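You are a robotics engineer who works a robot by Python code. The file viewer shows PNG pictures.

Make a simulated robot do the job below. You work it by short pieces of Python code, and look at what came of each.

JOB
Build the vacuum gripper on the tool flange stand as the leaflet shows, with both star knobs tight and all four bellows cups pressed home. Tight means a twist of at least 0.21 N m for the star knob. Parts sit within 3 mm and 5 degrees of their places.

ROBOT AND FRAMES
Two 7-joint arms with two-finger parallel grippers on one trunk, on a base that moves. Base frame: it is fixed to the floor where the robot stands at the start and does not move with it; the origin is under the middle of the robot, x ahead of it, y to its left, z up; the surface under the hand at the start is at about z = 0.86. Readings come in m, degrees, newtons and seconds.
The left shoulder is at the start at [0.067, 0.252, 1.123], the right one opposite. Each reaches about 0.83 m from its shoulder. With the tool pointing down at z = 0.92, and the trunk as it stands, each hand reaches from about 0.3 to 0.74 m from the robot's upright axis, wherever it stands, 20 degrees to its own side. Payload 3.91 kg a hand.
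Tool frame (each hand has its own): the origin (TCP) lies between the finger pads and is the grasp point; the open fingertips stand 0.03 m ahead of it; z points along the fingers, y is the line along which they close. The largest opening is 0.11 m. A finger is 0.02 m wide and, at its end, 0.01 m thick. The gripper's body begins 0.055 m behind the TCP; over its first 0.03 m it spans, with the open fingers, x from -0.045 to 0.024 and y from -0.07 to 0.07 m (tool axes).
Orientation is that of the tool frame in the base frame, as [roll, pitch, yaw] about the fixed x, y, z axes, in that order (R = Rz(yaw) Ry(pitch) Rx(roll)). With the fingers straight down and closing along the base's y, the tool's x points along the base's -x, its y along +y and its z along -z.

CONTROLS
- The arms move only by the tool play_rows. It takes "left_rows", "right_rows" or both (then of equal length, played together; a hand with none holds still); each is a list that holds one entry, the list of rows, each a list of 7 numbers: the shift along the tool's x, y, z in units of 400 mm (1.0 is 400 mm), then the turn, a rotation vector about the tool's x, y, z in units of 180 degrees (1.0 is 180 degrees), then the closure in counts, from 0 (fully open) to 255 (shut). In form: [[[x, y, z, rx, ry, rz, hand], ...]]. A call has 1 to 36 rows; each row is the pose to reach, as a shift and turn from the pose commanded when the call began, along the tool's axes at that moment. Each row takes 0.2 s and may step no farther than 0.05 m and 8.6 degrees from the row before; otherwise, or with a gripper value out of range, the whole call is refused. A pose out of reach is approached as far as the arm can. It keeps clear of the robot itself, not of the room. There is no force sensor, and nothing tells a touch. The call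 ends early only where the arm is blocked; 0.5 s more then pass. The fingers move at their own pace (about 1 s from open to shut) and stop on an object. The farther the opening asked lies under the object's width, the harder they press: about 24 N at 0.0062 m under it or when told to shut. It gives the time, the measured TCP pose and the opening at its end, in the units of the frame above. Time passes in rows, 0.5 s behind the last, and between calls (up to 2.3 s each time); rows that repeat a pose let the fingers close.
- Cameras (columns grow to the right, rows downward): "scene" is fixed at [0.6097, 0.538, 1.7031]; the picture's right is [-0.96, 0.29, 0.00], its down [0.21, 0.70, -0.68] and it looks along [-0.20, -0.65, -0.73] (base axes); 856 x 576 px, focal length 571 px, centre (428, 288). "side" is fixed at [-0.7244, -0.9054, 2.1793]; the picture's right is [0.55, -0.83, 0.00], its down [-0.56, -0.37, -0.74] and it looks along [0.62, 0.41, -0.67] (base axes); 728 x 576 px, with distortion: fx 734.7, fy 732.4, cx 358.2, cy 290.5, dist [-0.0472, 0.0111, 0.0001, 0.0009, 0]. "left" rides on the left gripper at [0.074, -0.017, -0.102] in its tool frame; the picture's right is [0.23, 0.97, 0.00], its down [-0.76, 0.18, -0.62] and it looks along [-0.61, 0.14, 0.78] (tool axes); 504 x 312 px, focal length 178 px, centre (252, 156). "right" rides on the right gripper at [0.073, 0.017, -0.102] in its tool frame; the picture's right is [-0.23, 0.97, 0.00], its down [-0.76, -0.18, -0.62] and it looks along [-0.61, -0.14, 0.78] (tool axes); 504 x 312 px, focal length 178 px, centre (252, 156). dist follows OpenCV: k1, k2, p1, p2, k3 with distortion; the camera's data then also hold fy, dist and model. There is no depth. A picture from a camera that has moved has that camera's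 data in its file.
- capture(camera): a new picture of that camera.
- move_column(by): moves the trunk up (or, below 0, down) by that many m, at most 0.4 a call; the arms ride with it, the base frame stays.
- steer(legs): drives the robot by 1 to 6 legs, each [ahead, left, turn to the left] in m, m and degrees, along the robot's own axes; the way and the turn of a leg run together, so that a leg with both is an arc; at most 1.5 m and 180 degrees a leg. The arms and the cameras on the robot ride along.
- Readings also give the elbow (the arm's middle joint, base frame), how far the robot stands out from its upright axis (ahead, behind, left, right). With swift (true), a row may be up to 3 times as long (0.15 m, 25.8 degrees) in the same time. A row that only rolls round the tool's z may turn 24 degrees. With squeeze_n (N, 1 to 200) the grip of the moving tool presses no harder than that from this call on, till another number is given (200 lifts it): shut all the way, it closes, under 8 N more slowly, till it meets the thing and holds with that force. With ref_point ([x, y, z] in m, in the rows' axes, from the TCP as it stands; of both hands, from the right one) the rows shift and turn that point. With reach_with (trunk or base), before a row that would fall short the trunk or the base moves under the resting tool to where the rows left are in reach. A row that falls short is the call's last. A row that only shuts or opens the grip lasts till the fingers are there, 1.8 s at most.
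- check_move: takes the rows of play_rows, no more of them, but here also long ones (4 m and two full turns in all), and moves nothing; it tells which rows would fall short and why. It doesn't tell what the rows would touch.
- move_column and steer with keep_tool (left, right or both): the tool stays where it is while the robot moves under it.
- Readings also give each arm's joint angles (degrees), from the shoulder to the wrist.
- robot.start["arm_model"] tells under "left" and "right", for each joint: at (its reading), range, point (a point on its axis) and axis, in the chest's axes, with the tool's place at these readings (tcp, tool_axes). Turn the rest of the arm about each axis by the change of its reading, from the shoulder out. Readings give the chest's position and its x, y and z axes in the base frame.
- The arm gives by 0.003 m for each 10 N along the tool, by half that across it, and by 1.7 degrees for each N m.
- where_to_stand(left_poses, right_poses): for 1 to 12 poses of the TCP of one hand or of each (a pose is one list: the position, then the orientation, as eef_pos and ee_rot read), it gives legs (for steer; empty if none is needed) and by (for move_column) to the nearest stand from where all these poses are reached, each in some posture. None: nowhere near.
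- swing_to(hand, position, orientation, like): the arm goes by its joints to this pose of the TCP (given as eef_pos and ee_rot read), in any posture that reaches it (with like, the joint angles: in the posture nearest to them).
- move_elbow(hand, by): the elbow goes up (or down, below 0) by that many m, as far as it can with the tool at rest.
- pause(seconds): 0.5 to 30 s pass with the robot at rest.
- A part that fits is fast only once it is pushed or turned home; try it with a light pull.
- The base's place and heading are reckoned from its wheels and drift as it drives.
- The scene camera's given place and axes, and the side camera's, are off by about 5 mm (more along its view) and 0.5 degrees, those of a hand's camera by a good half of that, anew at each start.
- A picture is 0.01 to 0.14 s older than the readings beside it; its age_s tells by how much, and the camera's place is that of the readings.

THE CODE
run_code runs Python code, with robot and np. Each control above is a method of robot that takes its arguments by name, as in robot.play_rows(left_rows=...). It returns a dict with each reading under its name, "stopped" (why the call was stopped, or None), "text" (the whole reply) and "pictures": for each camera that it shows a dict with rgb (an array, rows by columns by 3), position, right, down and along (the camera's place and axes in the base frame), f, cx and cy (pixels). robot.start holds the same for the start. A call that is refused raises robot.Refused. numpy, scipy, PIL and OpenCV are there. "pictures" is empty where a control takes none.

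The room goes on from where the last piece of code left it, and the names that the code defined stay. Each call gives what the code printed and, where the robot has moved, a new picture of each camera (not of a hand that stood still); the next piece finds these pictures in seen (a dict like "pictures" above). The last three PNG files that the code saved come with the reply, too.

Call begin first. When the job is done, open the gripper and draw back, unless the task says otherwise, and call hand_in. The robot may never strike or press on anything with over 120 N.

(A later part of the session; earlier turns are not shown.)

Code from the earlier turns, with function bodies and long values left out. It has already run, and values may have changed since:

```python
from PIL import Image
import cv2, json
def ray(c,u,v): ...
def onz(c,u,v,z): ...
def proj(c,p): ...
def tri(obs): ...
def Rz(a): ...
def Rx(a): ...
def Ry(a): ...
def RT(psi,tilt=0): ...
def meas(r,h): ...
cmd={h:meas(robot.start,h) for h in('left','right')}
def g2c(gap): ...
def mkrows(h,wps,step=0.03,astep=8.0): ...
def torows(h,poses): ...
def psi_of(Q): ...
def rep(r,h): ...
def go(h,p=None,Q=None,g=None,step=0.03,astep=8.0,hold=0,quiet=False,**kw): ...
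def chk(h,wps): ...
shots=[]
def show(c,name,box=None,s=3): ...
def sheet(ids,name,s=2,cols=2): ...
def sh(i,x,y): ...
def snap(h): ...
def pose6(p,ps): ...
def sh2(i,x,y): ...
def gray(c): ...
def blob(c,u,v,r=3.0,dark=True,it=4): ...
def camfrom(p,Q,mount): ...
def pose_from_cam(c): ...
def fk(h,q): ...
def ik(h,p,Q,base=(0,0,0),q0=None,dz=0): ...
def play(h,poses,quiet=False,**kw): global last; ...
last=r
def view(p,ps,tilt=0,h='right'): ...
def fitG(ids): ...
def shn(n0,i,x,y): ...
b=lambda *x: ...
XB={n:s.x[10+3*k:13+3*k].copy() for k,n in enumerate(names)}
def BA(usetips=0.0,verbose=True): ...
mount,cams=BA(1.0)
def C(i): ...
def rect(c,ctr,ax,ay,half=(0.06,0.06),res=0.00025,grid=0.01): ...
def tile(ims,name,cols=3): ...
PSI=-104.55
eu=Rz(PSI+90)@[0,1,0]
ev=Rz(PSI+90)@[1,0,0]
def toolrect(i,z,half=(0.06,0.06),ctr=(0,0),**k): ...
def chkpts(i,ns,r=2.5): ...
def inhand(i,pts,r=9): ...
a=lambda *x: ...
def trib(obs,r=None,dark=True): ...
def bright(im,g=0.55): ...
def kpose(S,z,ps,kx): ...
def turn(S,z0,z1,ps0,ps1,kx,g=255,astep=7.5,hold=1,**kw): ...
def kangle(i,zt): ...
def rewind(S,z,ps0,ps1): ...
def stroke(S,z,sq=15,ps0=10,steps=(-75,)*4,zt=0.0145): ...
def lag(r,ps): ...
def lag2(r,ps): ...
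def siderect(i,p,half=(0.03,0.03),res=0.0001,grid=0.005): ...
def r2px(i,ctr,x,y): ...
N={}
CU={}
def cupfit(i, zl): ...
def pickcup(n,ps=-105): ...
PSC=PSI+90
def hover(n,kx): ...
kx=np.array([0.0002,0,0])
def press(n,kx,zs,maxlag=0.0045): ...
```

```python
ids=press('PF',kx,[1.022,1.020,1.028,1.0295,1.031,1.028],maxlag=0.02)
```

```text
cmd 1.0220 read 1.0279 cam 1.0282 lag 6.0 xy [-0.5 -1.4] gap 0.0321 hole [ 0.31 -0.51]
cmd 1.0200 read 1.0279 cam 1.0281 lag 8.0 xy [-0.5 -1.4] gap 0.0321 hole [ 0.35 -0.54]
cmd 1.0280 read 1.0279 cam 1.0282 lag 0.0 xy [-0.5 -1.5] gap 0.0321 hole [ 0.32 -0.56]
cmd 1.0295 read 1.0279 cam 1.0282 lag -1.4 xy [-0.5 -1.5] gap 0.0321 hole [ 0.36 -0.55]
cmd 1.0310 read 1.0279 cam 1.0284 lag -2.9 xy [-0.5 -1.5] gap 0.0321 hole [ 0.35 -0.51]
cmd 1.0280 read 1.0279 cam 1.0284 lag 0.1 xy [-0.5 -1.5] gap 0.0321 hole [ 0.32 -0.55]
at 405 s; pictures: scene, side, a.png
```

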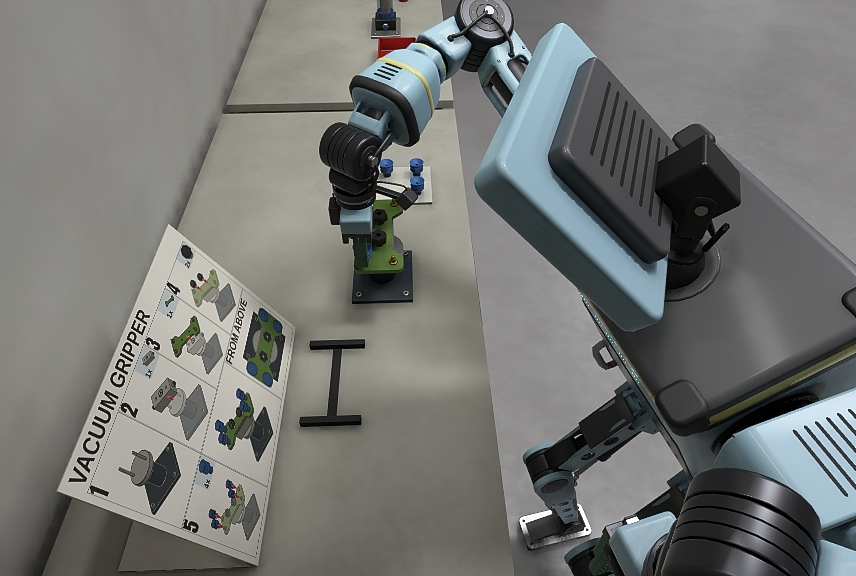

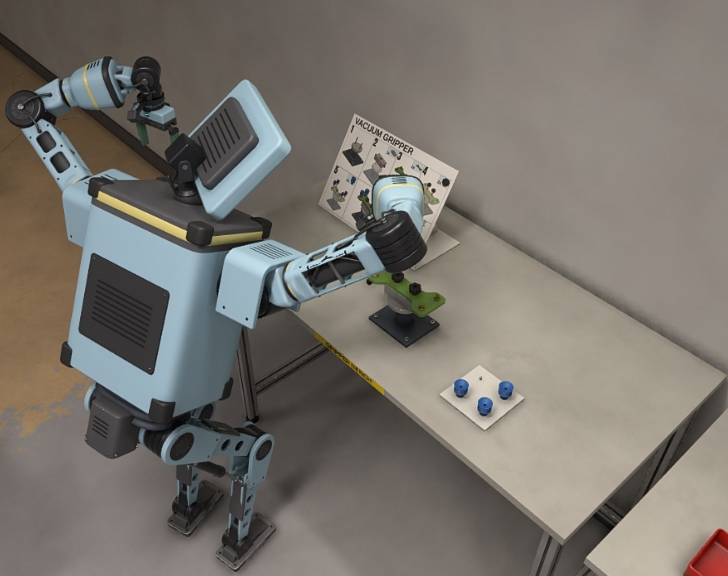

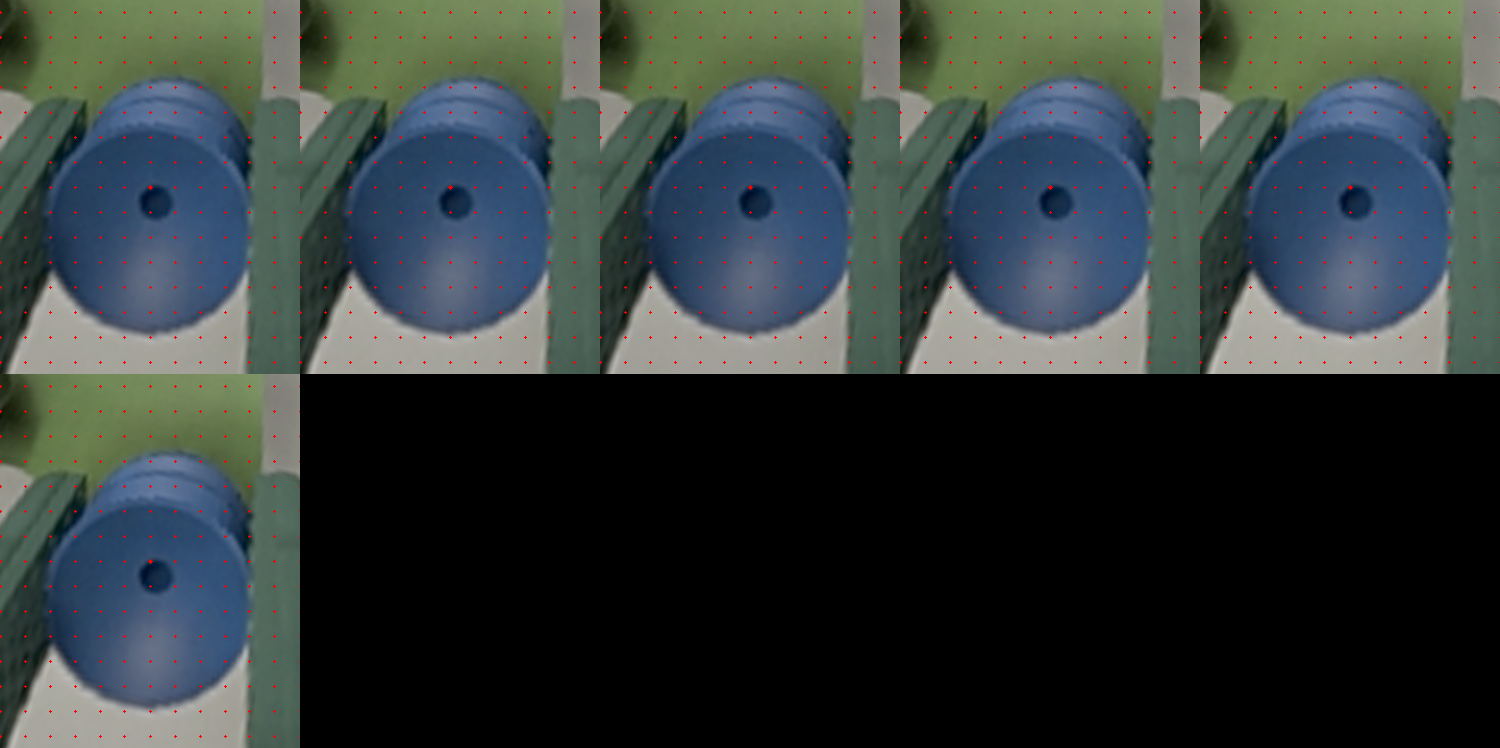

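```python
def leave():
    go('right',g=g2c(0.046),hold=2,quiet=True)
    a=cmd['right'][0].copy();a[2]=1.095
    go('right',a,step=0.015,quiet=True)
leave()
i=view(np.r_[N['PF'][:2],1.075]-0.085*ev,PSC,-5); 
tile([siderect(i,np.r_[N['PF'][:2],1.0],(0.03,0.035))],'b.png',1)
go('right',[0.43,-0.20,1.10],RT(PSC),quiet=True)
go('right',[0.39,-0.48,1.10],RT(-105),quiet=True)
ih=pickcup('c4')
```

```text
t=408.2 right p=[ 0.4297 -0.1594  1.0748] psi=-14.5 err_mm=[ 0.5  1.2 -0.2] rerr=[-0.07  0.12  0.04] gap=0.0461 j=[  25.  120.   22.  133.  -61.   80. -118.] 
elev 46.044295131749166 0.22778070533676142
t=413.7 right p=[ 0.3769 -0.5759  0.9598] psi=-105.1 err_mm=[-1.3  1.2 -0.2] rerr=[-0.12 -0.07 -0.1 ] gap=0.0521 j=[  61.  108.  -48.   74.  -71.   80. -104.] 
seen at [ 0.3791 -0.5779  0.8962] [ 0.8723 -0.82   -0.3793]
t=415.2 right p=[ 0.3771 -0.5769  0.9073] psi=-105.1 err_mm=[-1.6  0.6 -1.7] rerr=[-0.12 -0.07 -0.1 ] gap=0.0521 j=[  60.  105.  -54.   74.  -71.   73. -104.] 
t=416.8 right p=[ 0.3771 -0.577   0.9074] psi=-105.1 err_mm=[-1.6  0.5 -1.6] rerr=[-0.12 -0.07 -0.1 ] gap=0.0318 j=[  60.  105.  -54.   74.  -71.   73. -104.] 
t=418.8 right p=[ 0.3783 -0.5761  0.9502] psi=-105.1 err_mm=[-0.4  1.4  0.2] rerr=[-0.15 -0.17 -0.1 ] gap=0.0318 j=[  60.  107.  -49.   74.  -71.   78. -104.] 
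216 217 218 [array([-1.21, -0.14]), array([-1.13, -0.13]), array([-1.13, -0.16])]
at 419 s; pictures: scene, right, side, b.png, a.png
```

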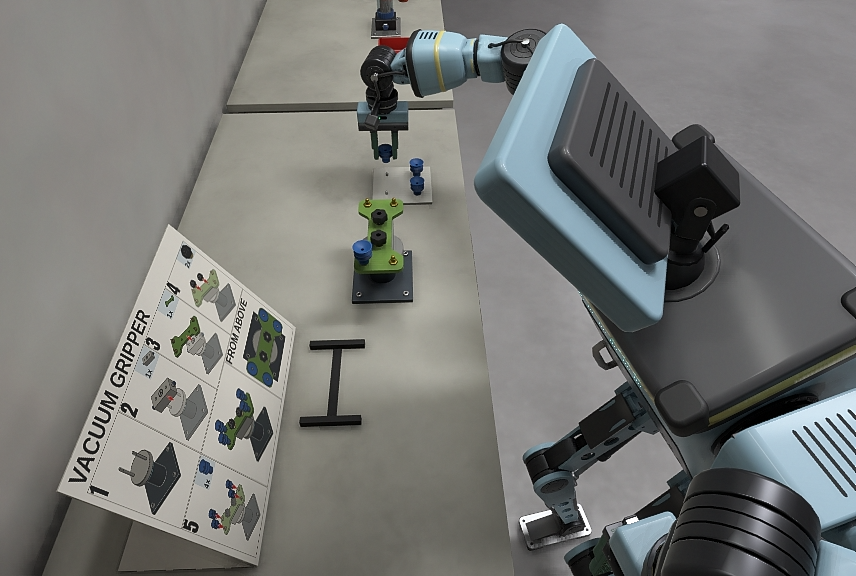

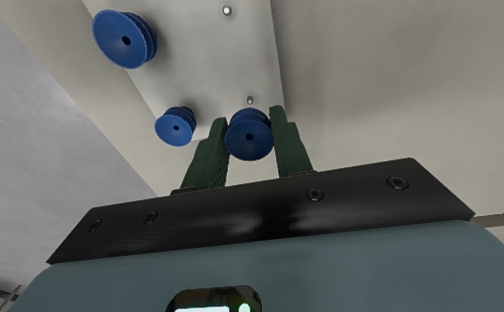

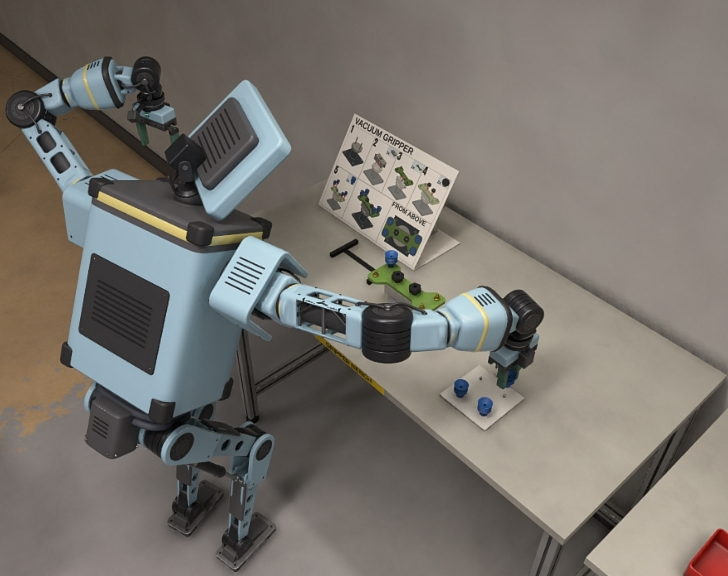

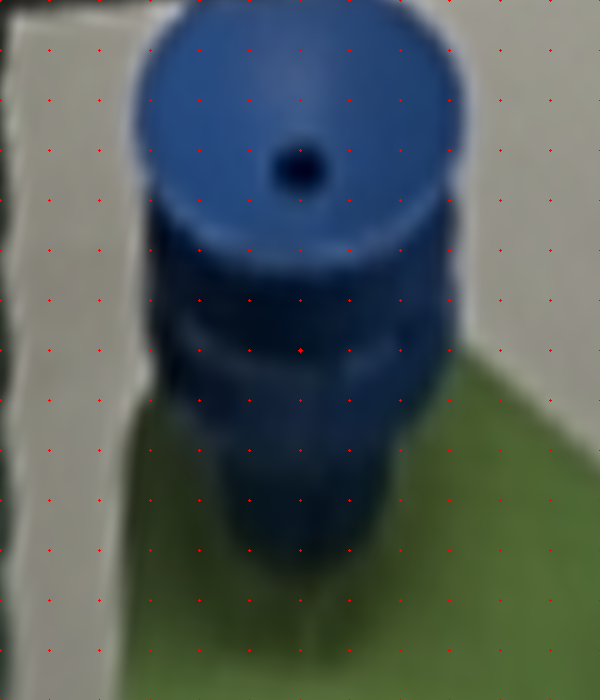

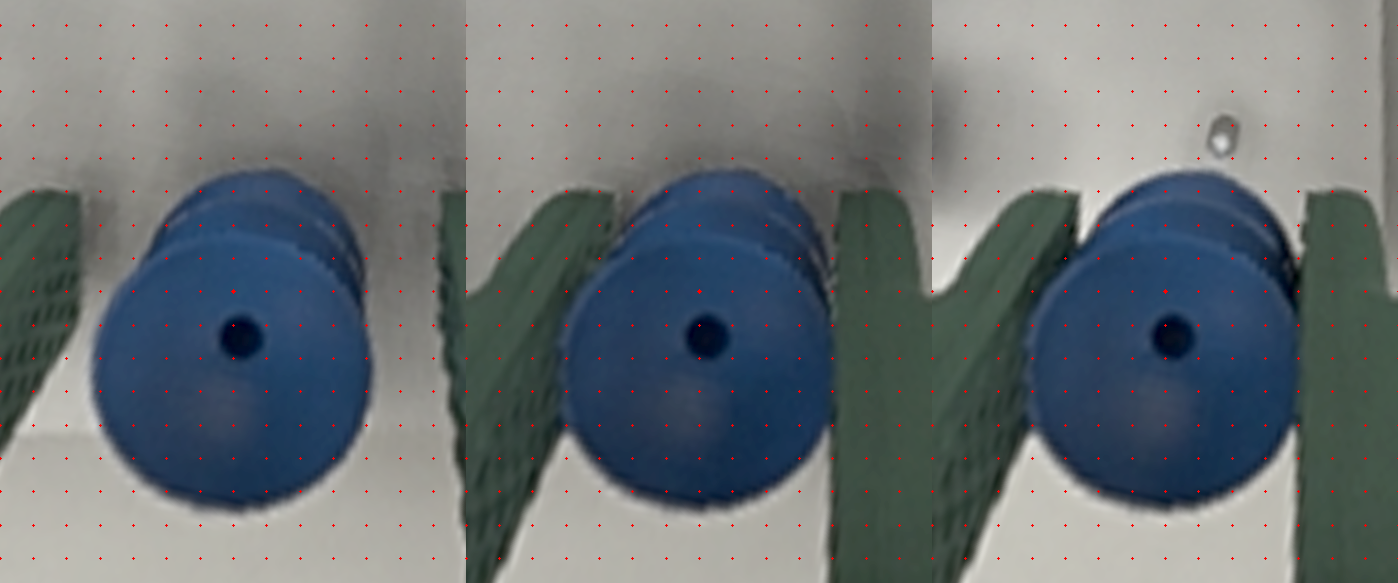

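```python
kx=np.array([-0.0007,0,0]); hover('MF',kx)
```

```text
t=424.2 right p=[ 0.4676 -0.338   1.0801] psi=-14.5 err_mm=[-1.8  0.9  0.1] rerr=[ 0.   -0.    0.05] gap=0.0318 j=[  34.  108.    6.  105.  -69.   96. -149.] 
t=425.3 right p=[ 0.4689 -0.3396  1.0456] psi=-14.5 err_mm=[-0.5 -0.7 -1.4] rerr=[ 0.   -0.    0.05] gap=0.0318 j=[  35.  105.    2.  107.  -73.   94. -148.] 
219 sB [258.7   7.8] hand is off by mm [-0.   1.1]
[-1.07 -0.45]
220 sB [259.5   6.8] hand is off by mm [0.1 0.2]
[-0.94 -0.55]
at 425 s; pictures: scene, right, side, a.png
```

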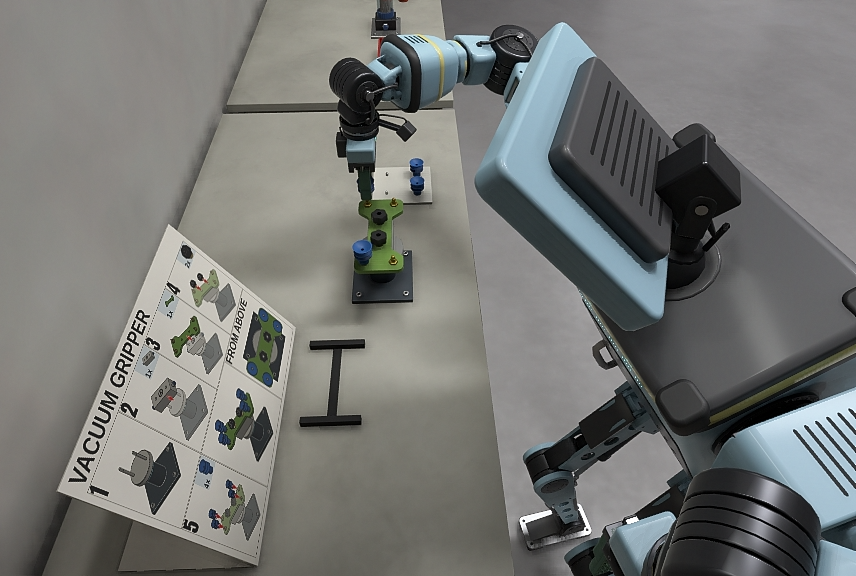

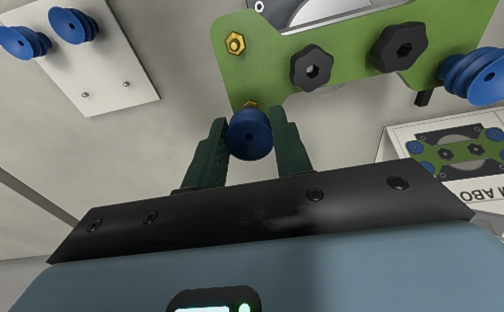

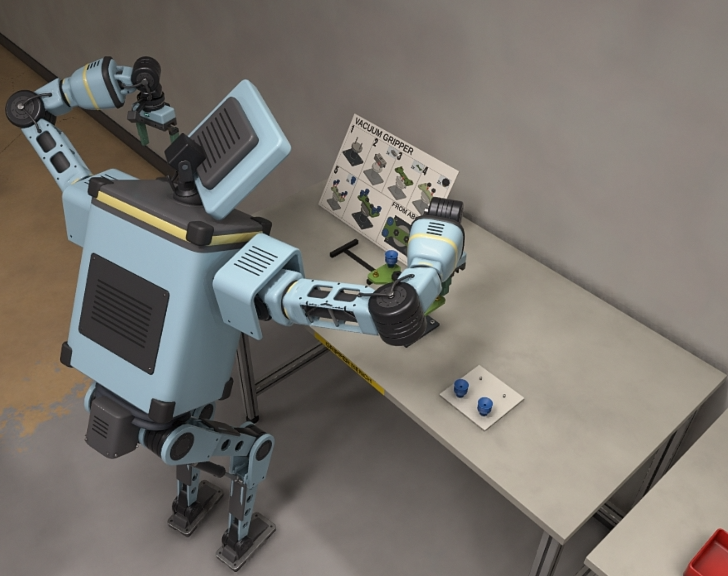

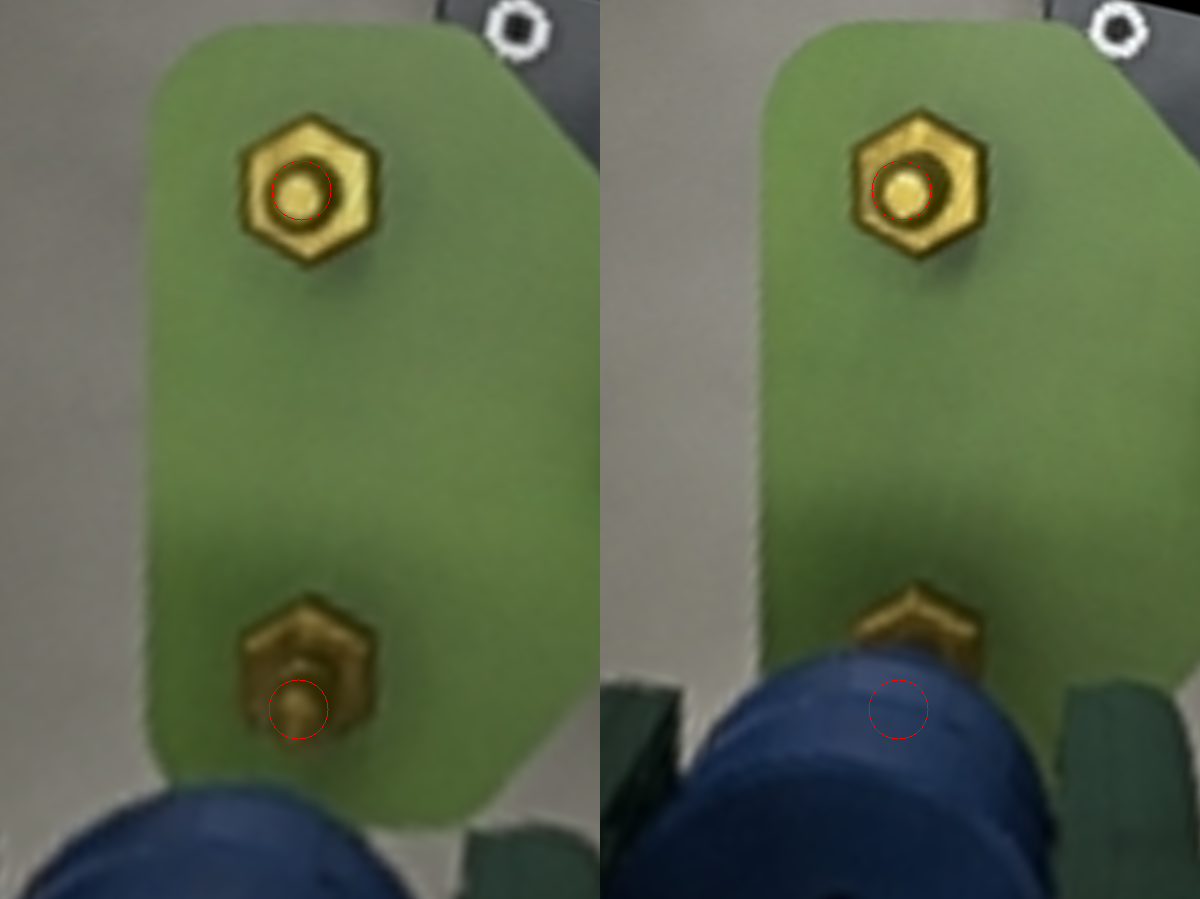

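```python
def seat(n,kx):
    press(n,kx,np.arange(1.042,1.0255,-0.002),maxlag=0.003)
    if last['right_eef_pos'][2]<1.030:
        press(n,kx,[1.023,1.020,1.028,1.031,1.028],maxlag=0.02); return True
    print('NOT DOWN'); return False
seat('MF',kx)
```

```text
cmd 1.0420 read 1.0407 cam 1.0409 lag -1.2 xy [-0.1 -0.5] gap 0.0318 hole [-0.99 -0.53]
cmd 1.0400 read 1.0392 cam 1.0403 lag -0.3 xy [ 0.2 -0.6] gap 0.0318 hole [-1.05 -0.57]
cmd 1.0380 read 1.0375 cam 1.0381 lag -0.2 xy [-1.3 -1. ] gap 0.0318 hole [-1.   -0.59]
cmd 1.0360 read 1.0364 cam 1.0367 lag 0.6 xy [0.9 0. ] gap 0.0318 hole [-0.92 -0.64]
cmd 1.0340 read 1.0344 cam 1.0328 lag -0.4 xy [-1.2  0.4] gap 0.0318 hole [-0.95 -0.56]
cmd 1.0320 read 1.0303 cam 1.0327 lag -0.5 xy [-0.4 -0.5] gap 0.0318 hole [-0.96 -0.46]
cmd 1.0300 read 1.0291 cam 1.0294 lag -0.7 xy [ 0.2 -1.5] gap 0.0318 hole [-0.95 -0.44]
cmd 1.0280 read 1.0286 cam 1.0290 lag 0.8 xy [0.4 0.2] gap 0.0318 hole [-0.97 -0.49]
cmd 1.0260 read 1.0286 cam 1.0290 lag 2.8 xy [0.4 0.2] gap 0.0318 hole [-0.95 -0.48]
cmd 1.0230 read 1.0286 cam 1.0294 lag 6.0 xy [0.4 0.2] gap 0.0318 hole [-0.99 -0.35]
cmd 1.0200 read 1.0286 cam 1.0286 lag 8.6 xy [0.3 0.2] gap 0.0318 hole [-0.95 -0.46]
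cmd 1.0280 read 1.0286 cam 1.0286 lag 0.6 xy [0.4 0.1] gap 0.0318 hole [-0.95 -0.54]
cmd 1.0310 read 1.0287 cam 1.0291 lag -2.1 xy [0.4 0.1] gap 0.0318 hole [-0.95 -0.53]
cmd 1.0280 read 1.0286 cam 1.0292 lag 0.9 xy [0.4 0.1] gap 0.0318 hole [-0.93 -0.54]
at 435 s; pictures: scene, right, side, a.png
```

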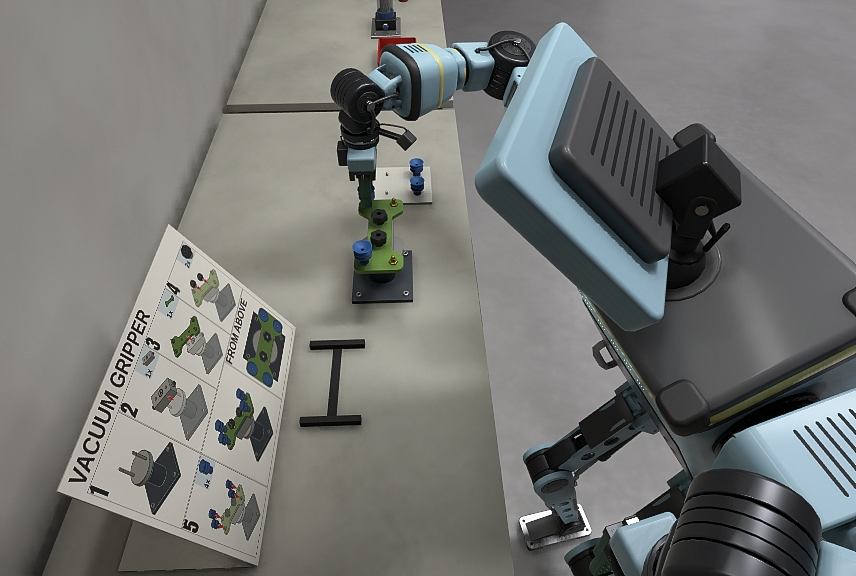

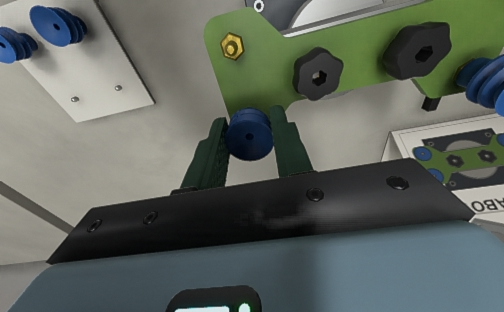

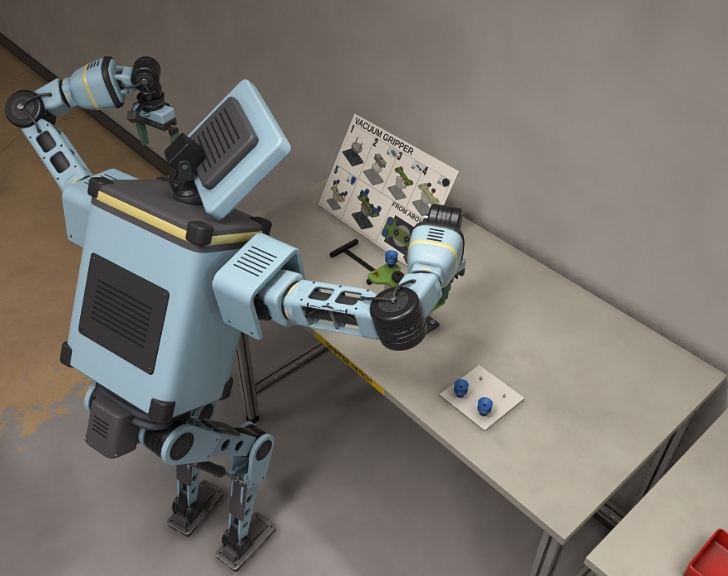

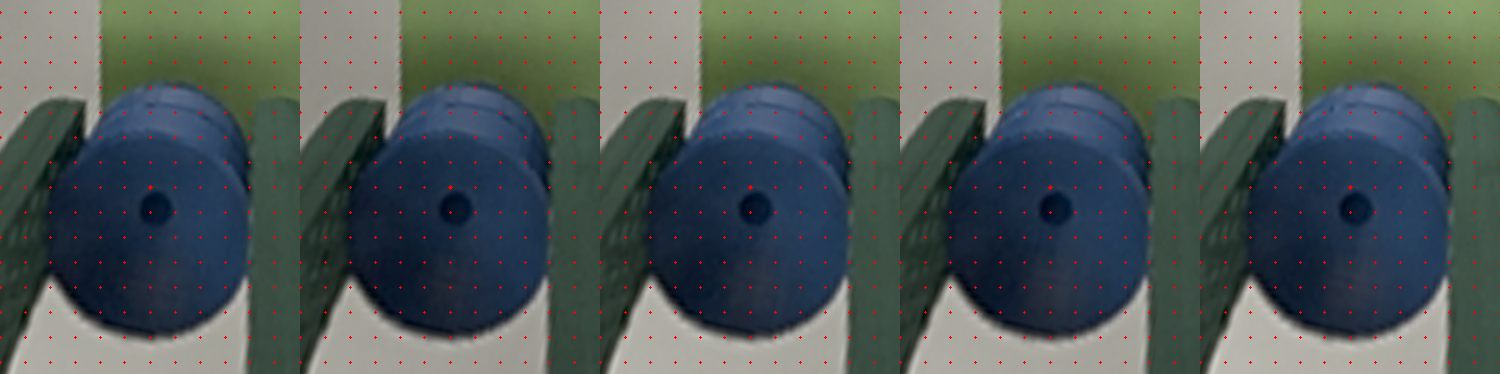

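```python
leave()
go('right',[0.44,-0.38,1.10],RT(-60),quiet=True)
go('right',[0.34,-0.48,1.08],RT(-105),quiet=True)
ih=pickcup('c1'); Image.open('a.png').save('b.png')
kx=np.array([cupfit(ih,0.0065)[0]*1e-3+0.0003,0,0]); print(kx)
hover('PN',kx)
```

```text
t=442.1 right p=[ 0.3268 -0.4895  0.96  ] psi=-105.2 err_mm=[-0.   0.1  0. ] rerr=[-0.04  0.22 -0.2 ] gap=0.0519 j=[ 72. 122. -63. 103. -70.  72. -92.] 
seen at [ 0.3259 -0.49    0.8962] [-0.8783 -0.3854 -0.7704]
t=443.7 right p=[ 0.3268 -0.4906  0.9093] psi=-105.2 err_mm=[ 0.4 -0.8  0.3] rerr=[-0.04  0.22 -0.2 ] gap=0.0519 j=[ 72. 119. -69. 103. -73.  65. -91.] 
t=445.0 right p=[ 0.3268 -0.4906  0.9093] psi=-105.2 err_mm=[ 0.4 -0.8  0.3] rerr=[-0.04  0.22 -0.2 ] gap=0.0313 j=[ 72. 119. -69. 103. -73.  65. -91.] 
t=447.0 right p=[ 0.3272 -0.4899  0.9499] psi=-105.1 err_mm=[ 0.8 -0.1 -0.1] rerr=[ 0.05  0.19 -0.1 ] gap=0.0313 j=[ 72. 122. -64. 103. -70.  70. -92.] 
236 237 238 [array([0.81, 0.03]), array([ 0.71, -0.  ]), array([ 0.73, -0.02])]
[0.001 0.    0.   ]
t=452.7 right p=[ 0.4632 -0.1693  1.0796] psi=-14.4 err_mm=[ 0.7 -0.3 -0.4] rerr=[0.12 0.07 0.15] gap=0.0313 j=[  16.  124.   25.  122.  -57.   81. -125.] 
t=453.7 right p=[ 0.4624 -0.1693  1.0454] psi=-14.4 err_mm=[-0.1 -0.3 -1.6] rerr=[0.05 0.19 0.15] gap=0.0313 j=[  14.  122.   23.  125.  -61.   77. -123.] 
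239 sA [232.3  59.1] hand is off by mm [ 0.1 -0.7]
239 sB [165.   76.9] hand is off by mm [ 0.9 -0.8]
[ 1.11 -0.47]
240 sA [230.1  63.8] hand is off by mm [-0.  0.]
240 sB [156.2  83.1] hand is off by mm [0.5 0.1]
[ 1.1  -0.47]
at 454 s; pictures: scene, right, side, b.png, a.png
```

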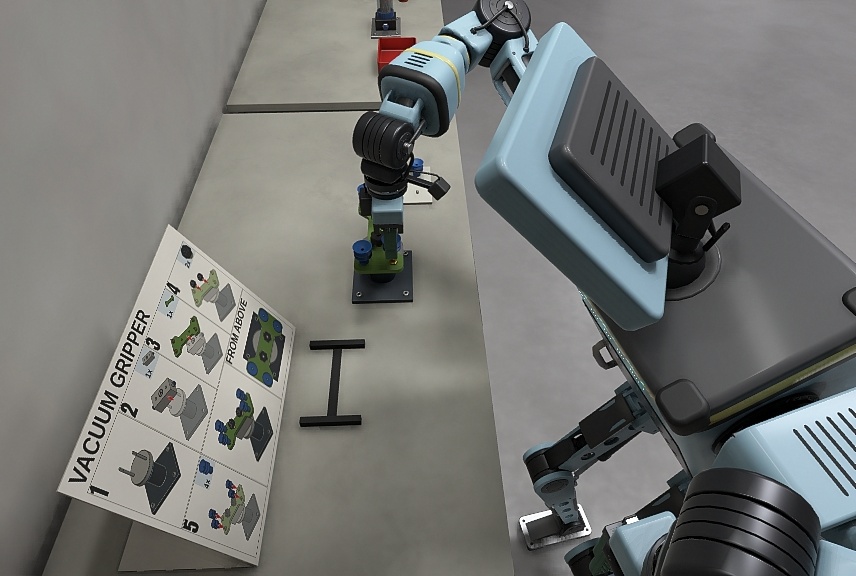

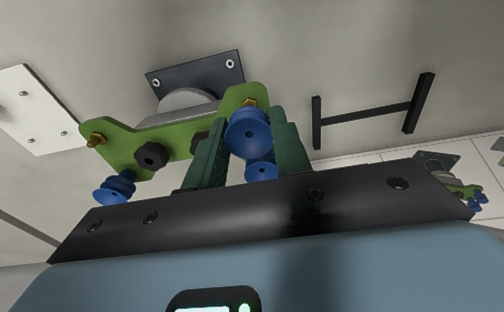

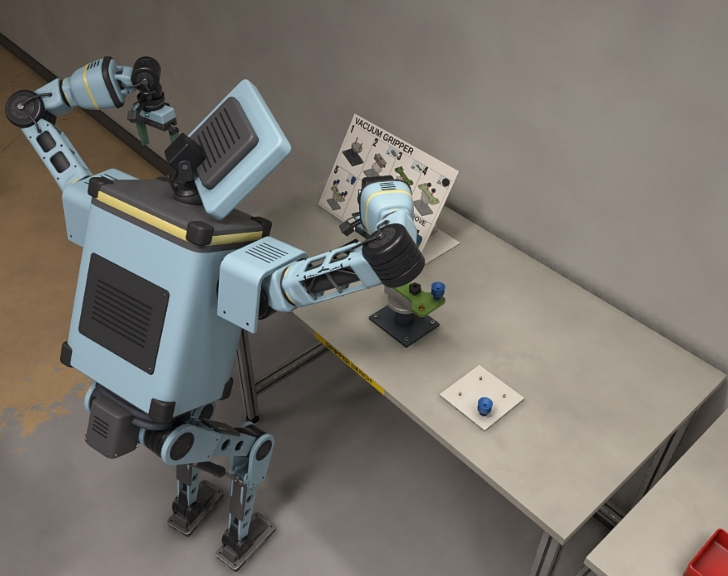

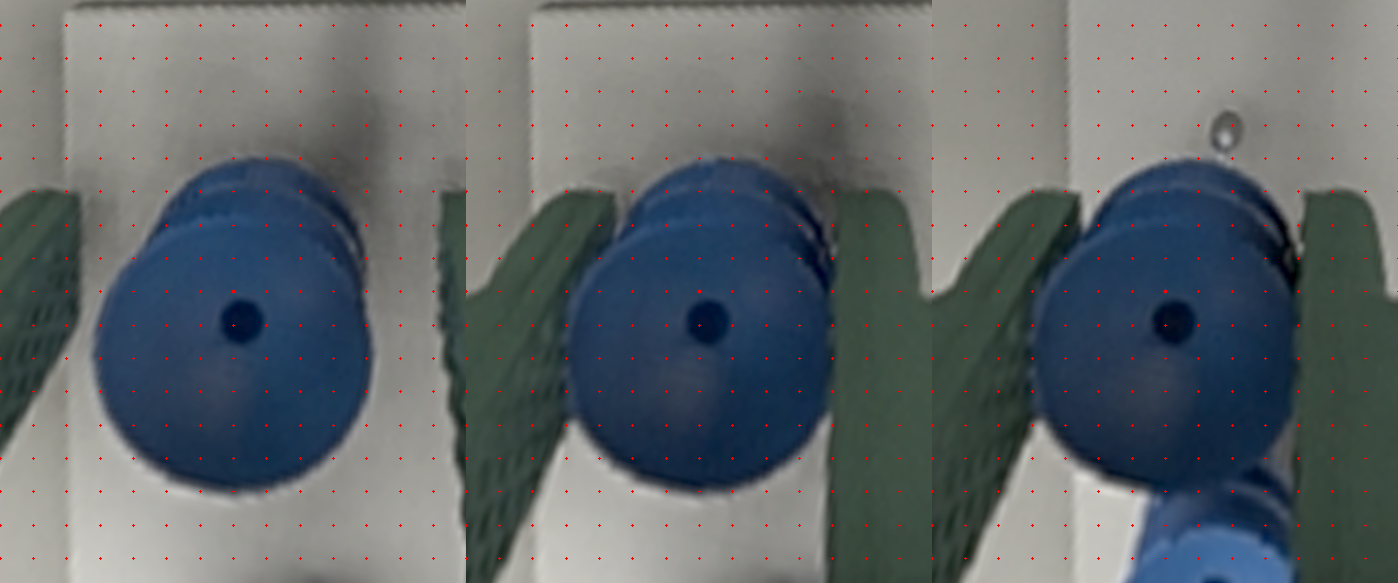

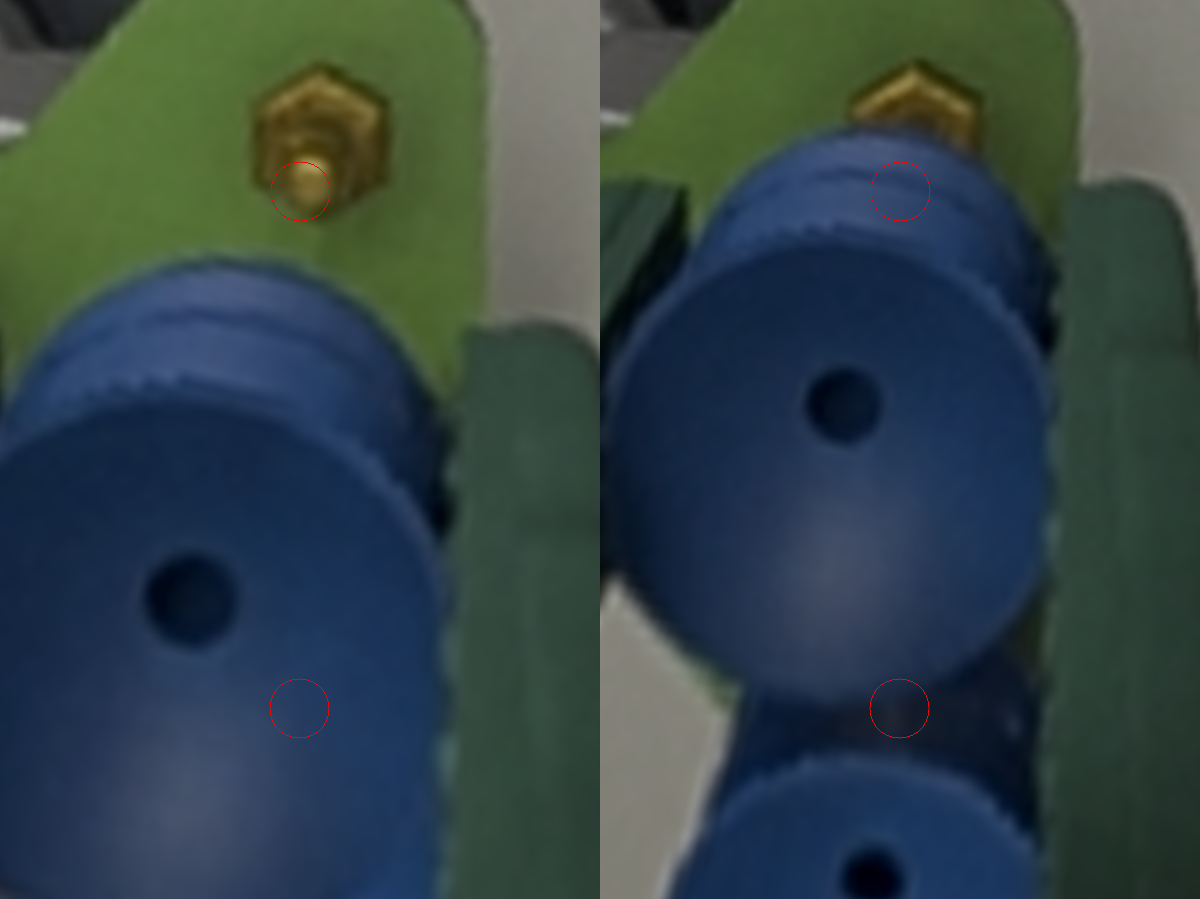

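```python
kx=np.array([0.0004,0,0])
def seat(n,kx):
    press(n,kx,np.arange(1.042,1.0255,-0.002),maxlag=0.003)
    zr=last['right_eef_pos'][2]
    if zr<1.031:
        press(n,kx,[zr-0.005,zr-0.008,zr,zr+0.003,zr],maxlag=0.02); return True
    print('NOT DOWN'); return False
seat('PN',kx)
```

```text
cmd 1.0420 read 1.0423 cam 1.0421 lag 0.2 xy [-0.3 -0.6] gap 0.0313 hole [ 1.11 -0.49]
cmd 1.0400 read 1.0383 cam 1.0396 lag -1.1 xy [ 0.2 -0.4] gap 0.0313 hole [ 1.11 -0.49]
cmd 1.0380 read 1.0372 cam 1.0380 lag -0.4 xy [1.  0.5] gap 0.0313 hole [ 1.11 -0.47]
cmd 1.0360 read 1.0347 cam 1.0346 lag -1.3 xy [ 0.6 -0.1] gap 0.0313 hole [ 1.14 -0.48]
cmd 1.0340 read 1.0332 cam 1.0341 lag -0.3 xy [ 0.8 -0.6] gap 0.0313 hole [ 1.12 -0.46]
cmd 1.0320 read 1.0316 cam 1.0314 lag -0.5 xy [-0.5 -0.8] gap 0.0313 hole [ 1.13 -0.48]
cmd 1.0300 read 1.0293 cam 1.0300 lag -0.4 xy [ 0.6 -0.5] gap 0.0313 hole [ 1.11 -0.46]
cmd 1.0280 read 1.0285 cam 1.0295 lag 1.0 xy [ 0.2 -0.4] gap 0.0313 hole [ 1.11 -0.47]
cmd 1.0260 read 1.0285 cam 1.0294 lag 2.9 xy [ 0.2 -0.4] gap 0.0313 hole [ 1.12 -0.44]
cmd 1.0235 read 1.0285 cam 1.0294 lag 5.5 xy [ 0.2 -0.4] gap 0.0313 hole [ 1.1  -0.46]
cmd 1.0205 read 1.0285 cam 1.0294 lag 8.4 xy [ 0.2 -0.3] gap 0.0313 hole [ 1.1  -0.47]
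cmd 1.0285 read 1.0285 cam 1.0294 lag 0.5 xy [ 0.3 -0.4] gap 0.0313 hole [ 1.13 -0.5 ]
cmd 1.0315 read 1.0285 cam 1.0295 lag -2.5 xy [ 0.3 -0.5] gap 0.0313 hole [ 1.11 -0.47]
cmd 1.0285 read 1.0285 cam 1.0294 lag 0.5 xy [ 0.3 -0.4] gap 0.0313 hole [ 1.09 -0.43]
at 463 s; pictures: scene, right, side, a.png
```

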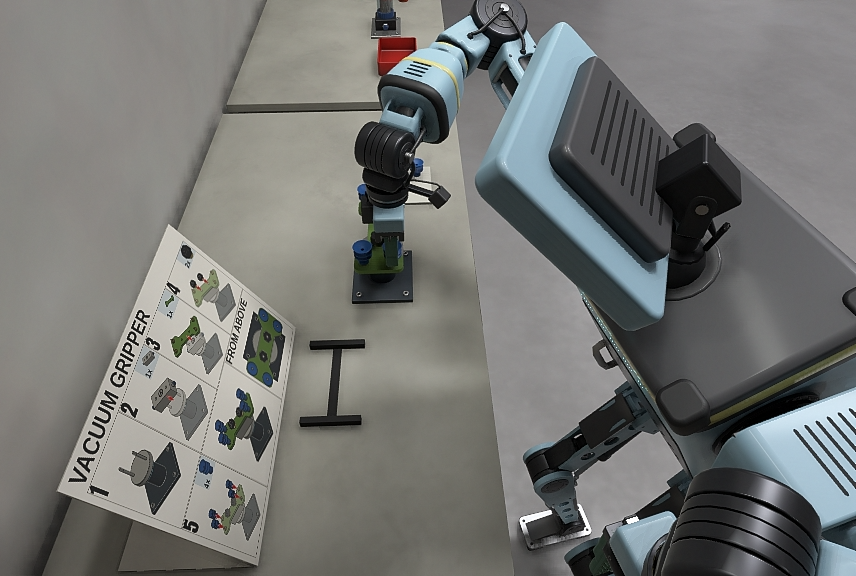

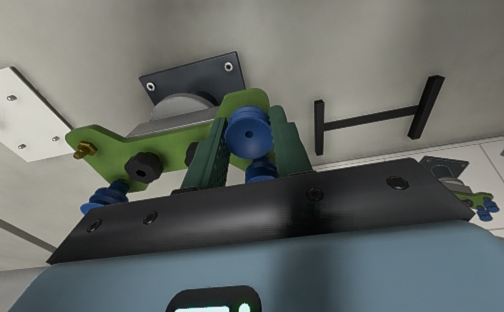

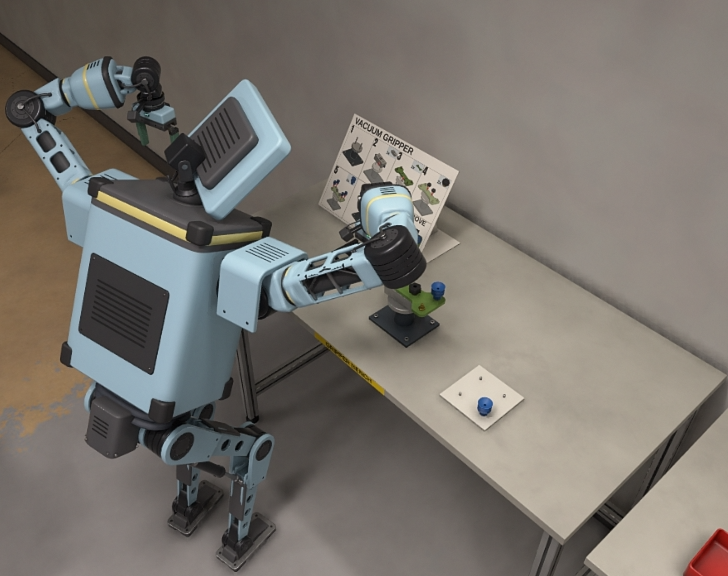

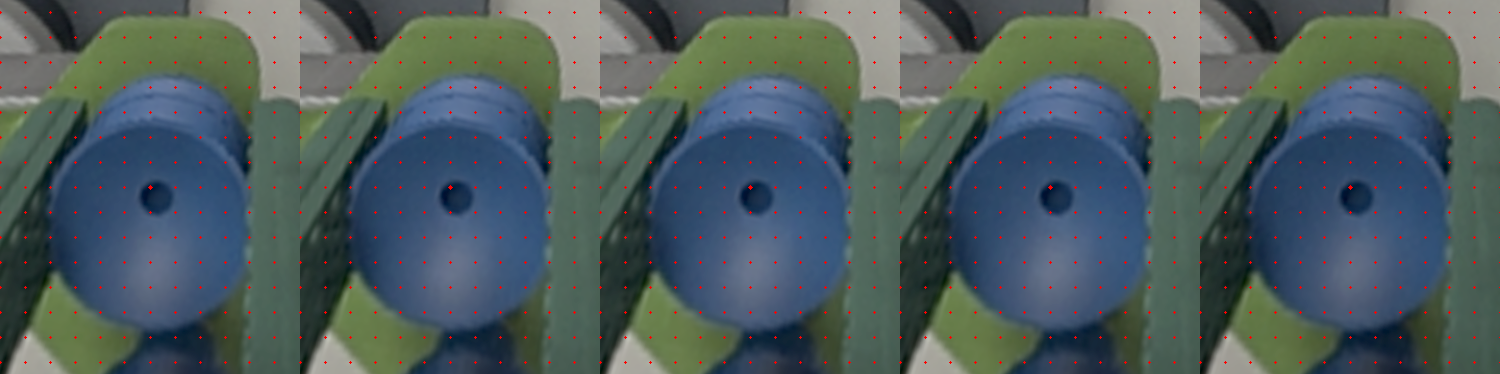

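```python
leave()
go('right',[0.42,-0.38,1.10],RT(-60),quiet=True)
go('right',[0.33,-0.53,1.08],RT(-105),quiet=True)
ih=pickcup('c3'); Image.open('a.png').save('b.png')
dzg=(shots[ih-1]['tp'][2]+pose_from_cam(shots[ih-1])[0][2])/2-0.9085
kx=np.array([cupfit(ih,0.0065+dzg)[0]*1e-3,0,0]); print(dzg,kx)
hover('MN',kx)
```

```text
t=471.0 right p=[ 0.3083 -0.5605  0.959 ] psi=-104.9 err_mm=[-0.4 -1.2 -1. ] rerr=[-0.15 -0.17  0.1 ] gap=0.0524 j=[  72.  119.  -66.   87.  -68.   74. -105.] 
seen at [ 0.3078 -0.5593  0.8962] [-0.8315 -0.0539 -0.0201]
t=472.5 right p=[ 0.3087 -0.5604  0.9088] psi=-104.9 err_mm=[ 0.4 -1.1 -0.2] rerr=[-0.15 -0.17  0.1 ] gap=0.0524 j=[  72.  116.  -72.   87.  -68.   67. -105.] 
t=474.1 right p=[ 0.3088 -0.5603  0.909 ] psi=-104.9 err_mm=[ 0.5 -1.   0. ] rerr=[-0.15 -0.17  0.1 ] gap=0.0319 j=[  72.  116.  -72.   88.  -68.   67. -105.] 
t=476.2 right p=[ 0.3088 -0.5593  0.9488] psi=-104.9 err_mm=[ 0.5  0.  -1.2] rerr=[-0.15 -0.17  0.1 ] gap=0.0319 j=[  73.  118.  -67.   87.  -68.   73. -105.] 
256 257 258 [array([0.35, 0.44]), array([ 0.32, -0.06]), array([ 0.37, -0.05])]
0.0005311384871259373 [0.0001 0.     0.    ]
t=481.6 right p=[ 0.4211 -0.3255  1.0788] psi=-14.5 err_mm=[ 1.1  0.3 -1.2] rerr=[-0.19  0.05  0.05] gap=0.0313 j=[  58.  108.  -14.  115.  -69.   98. -146.] 
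t=482.7 right p=[ 0.4214 -0.3264  1.0463] psi=-14.5 err_mm=[ 1.4 -0.6 -0.7] rerr=[-0.1   0.03  0.05] gap=0.0313 j=[  61.  108.  -22.  117.  -71.   93. -146.] 
259 sA [345.2  30.9] hand is off by mm [ 0.5 -0. ]
259 sB [265.6  51.9] hand is off by mm [1.  0.1]
[ 0.48 -0.21]
260 sA [356.1  32.7] hand is off by mm [ 0.5 -0.4]
260 sB [267.   55.9] hand is off by mm [ 0.7 -0.2]
[ 0.5  -0.28]
at 483 s; pictures: scene, right, side, b.png, a.png
```

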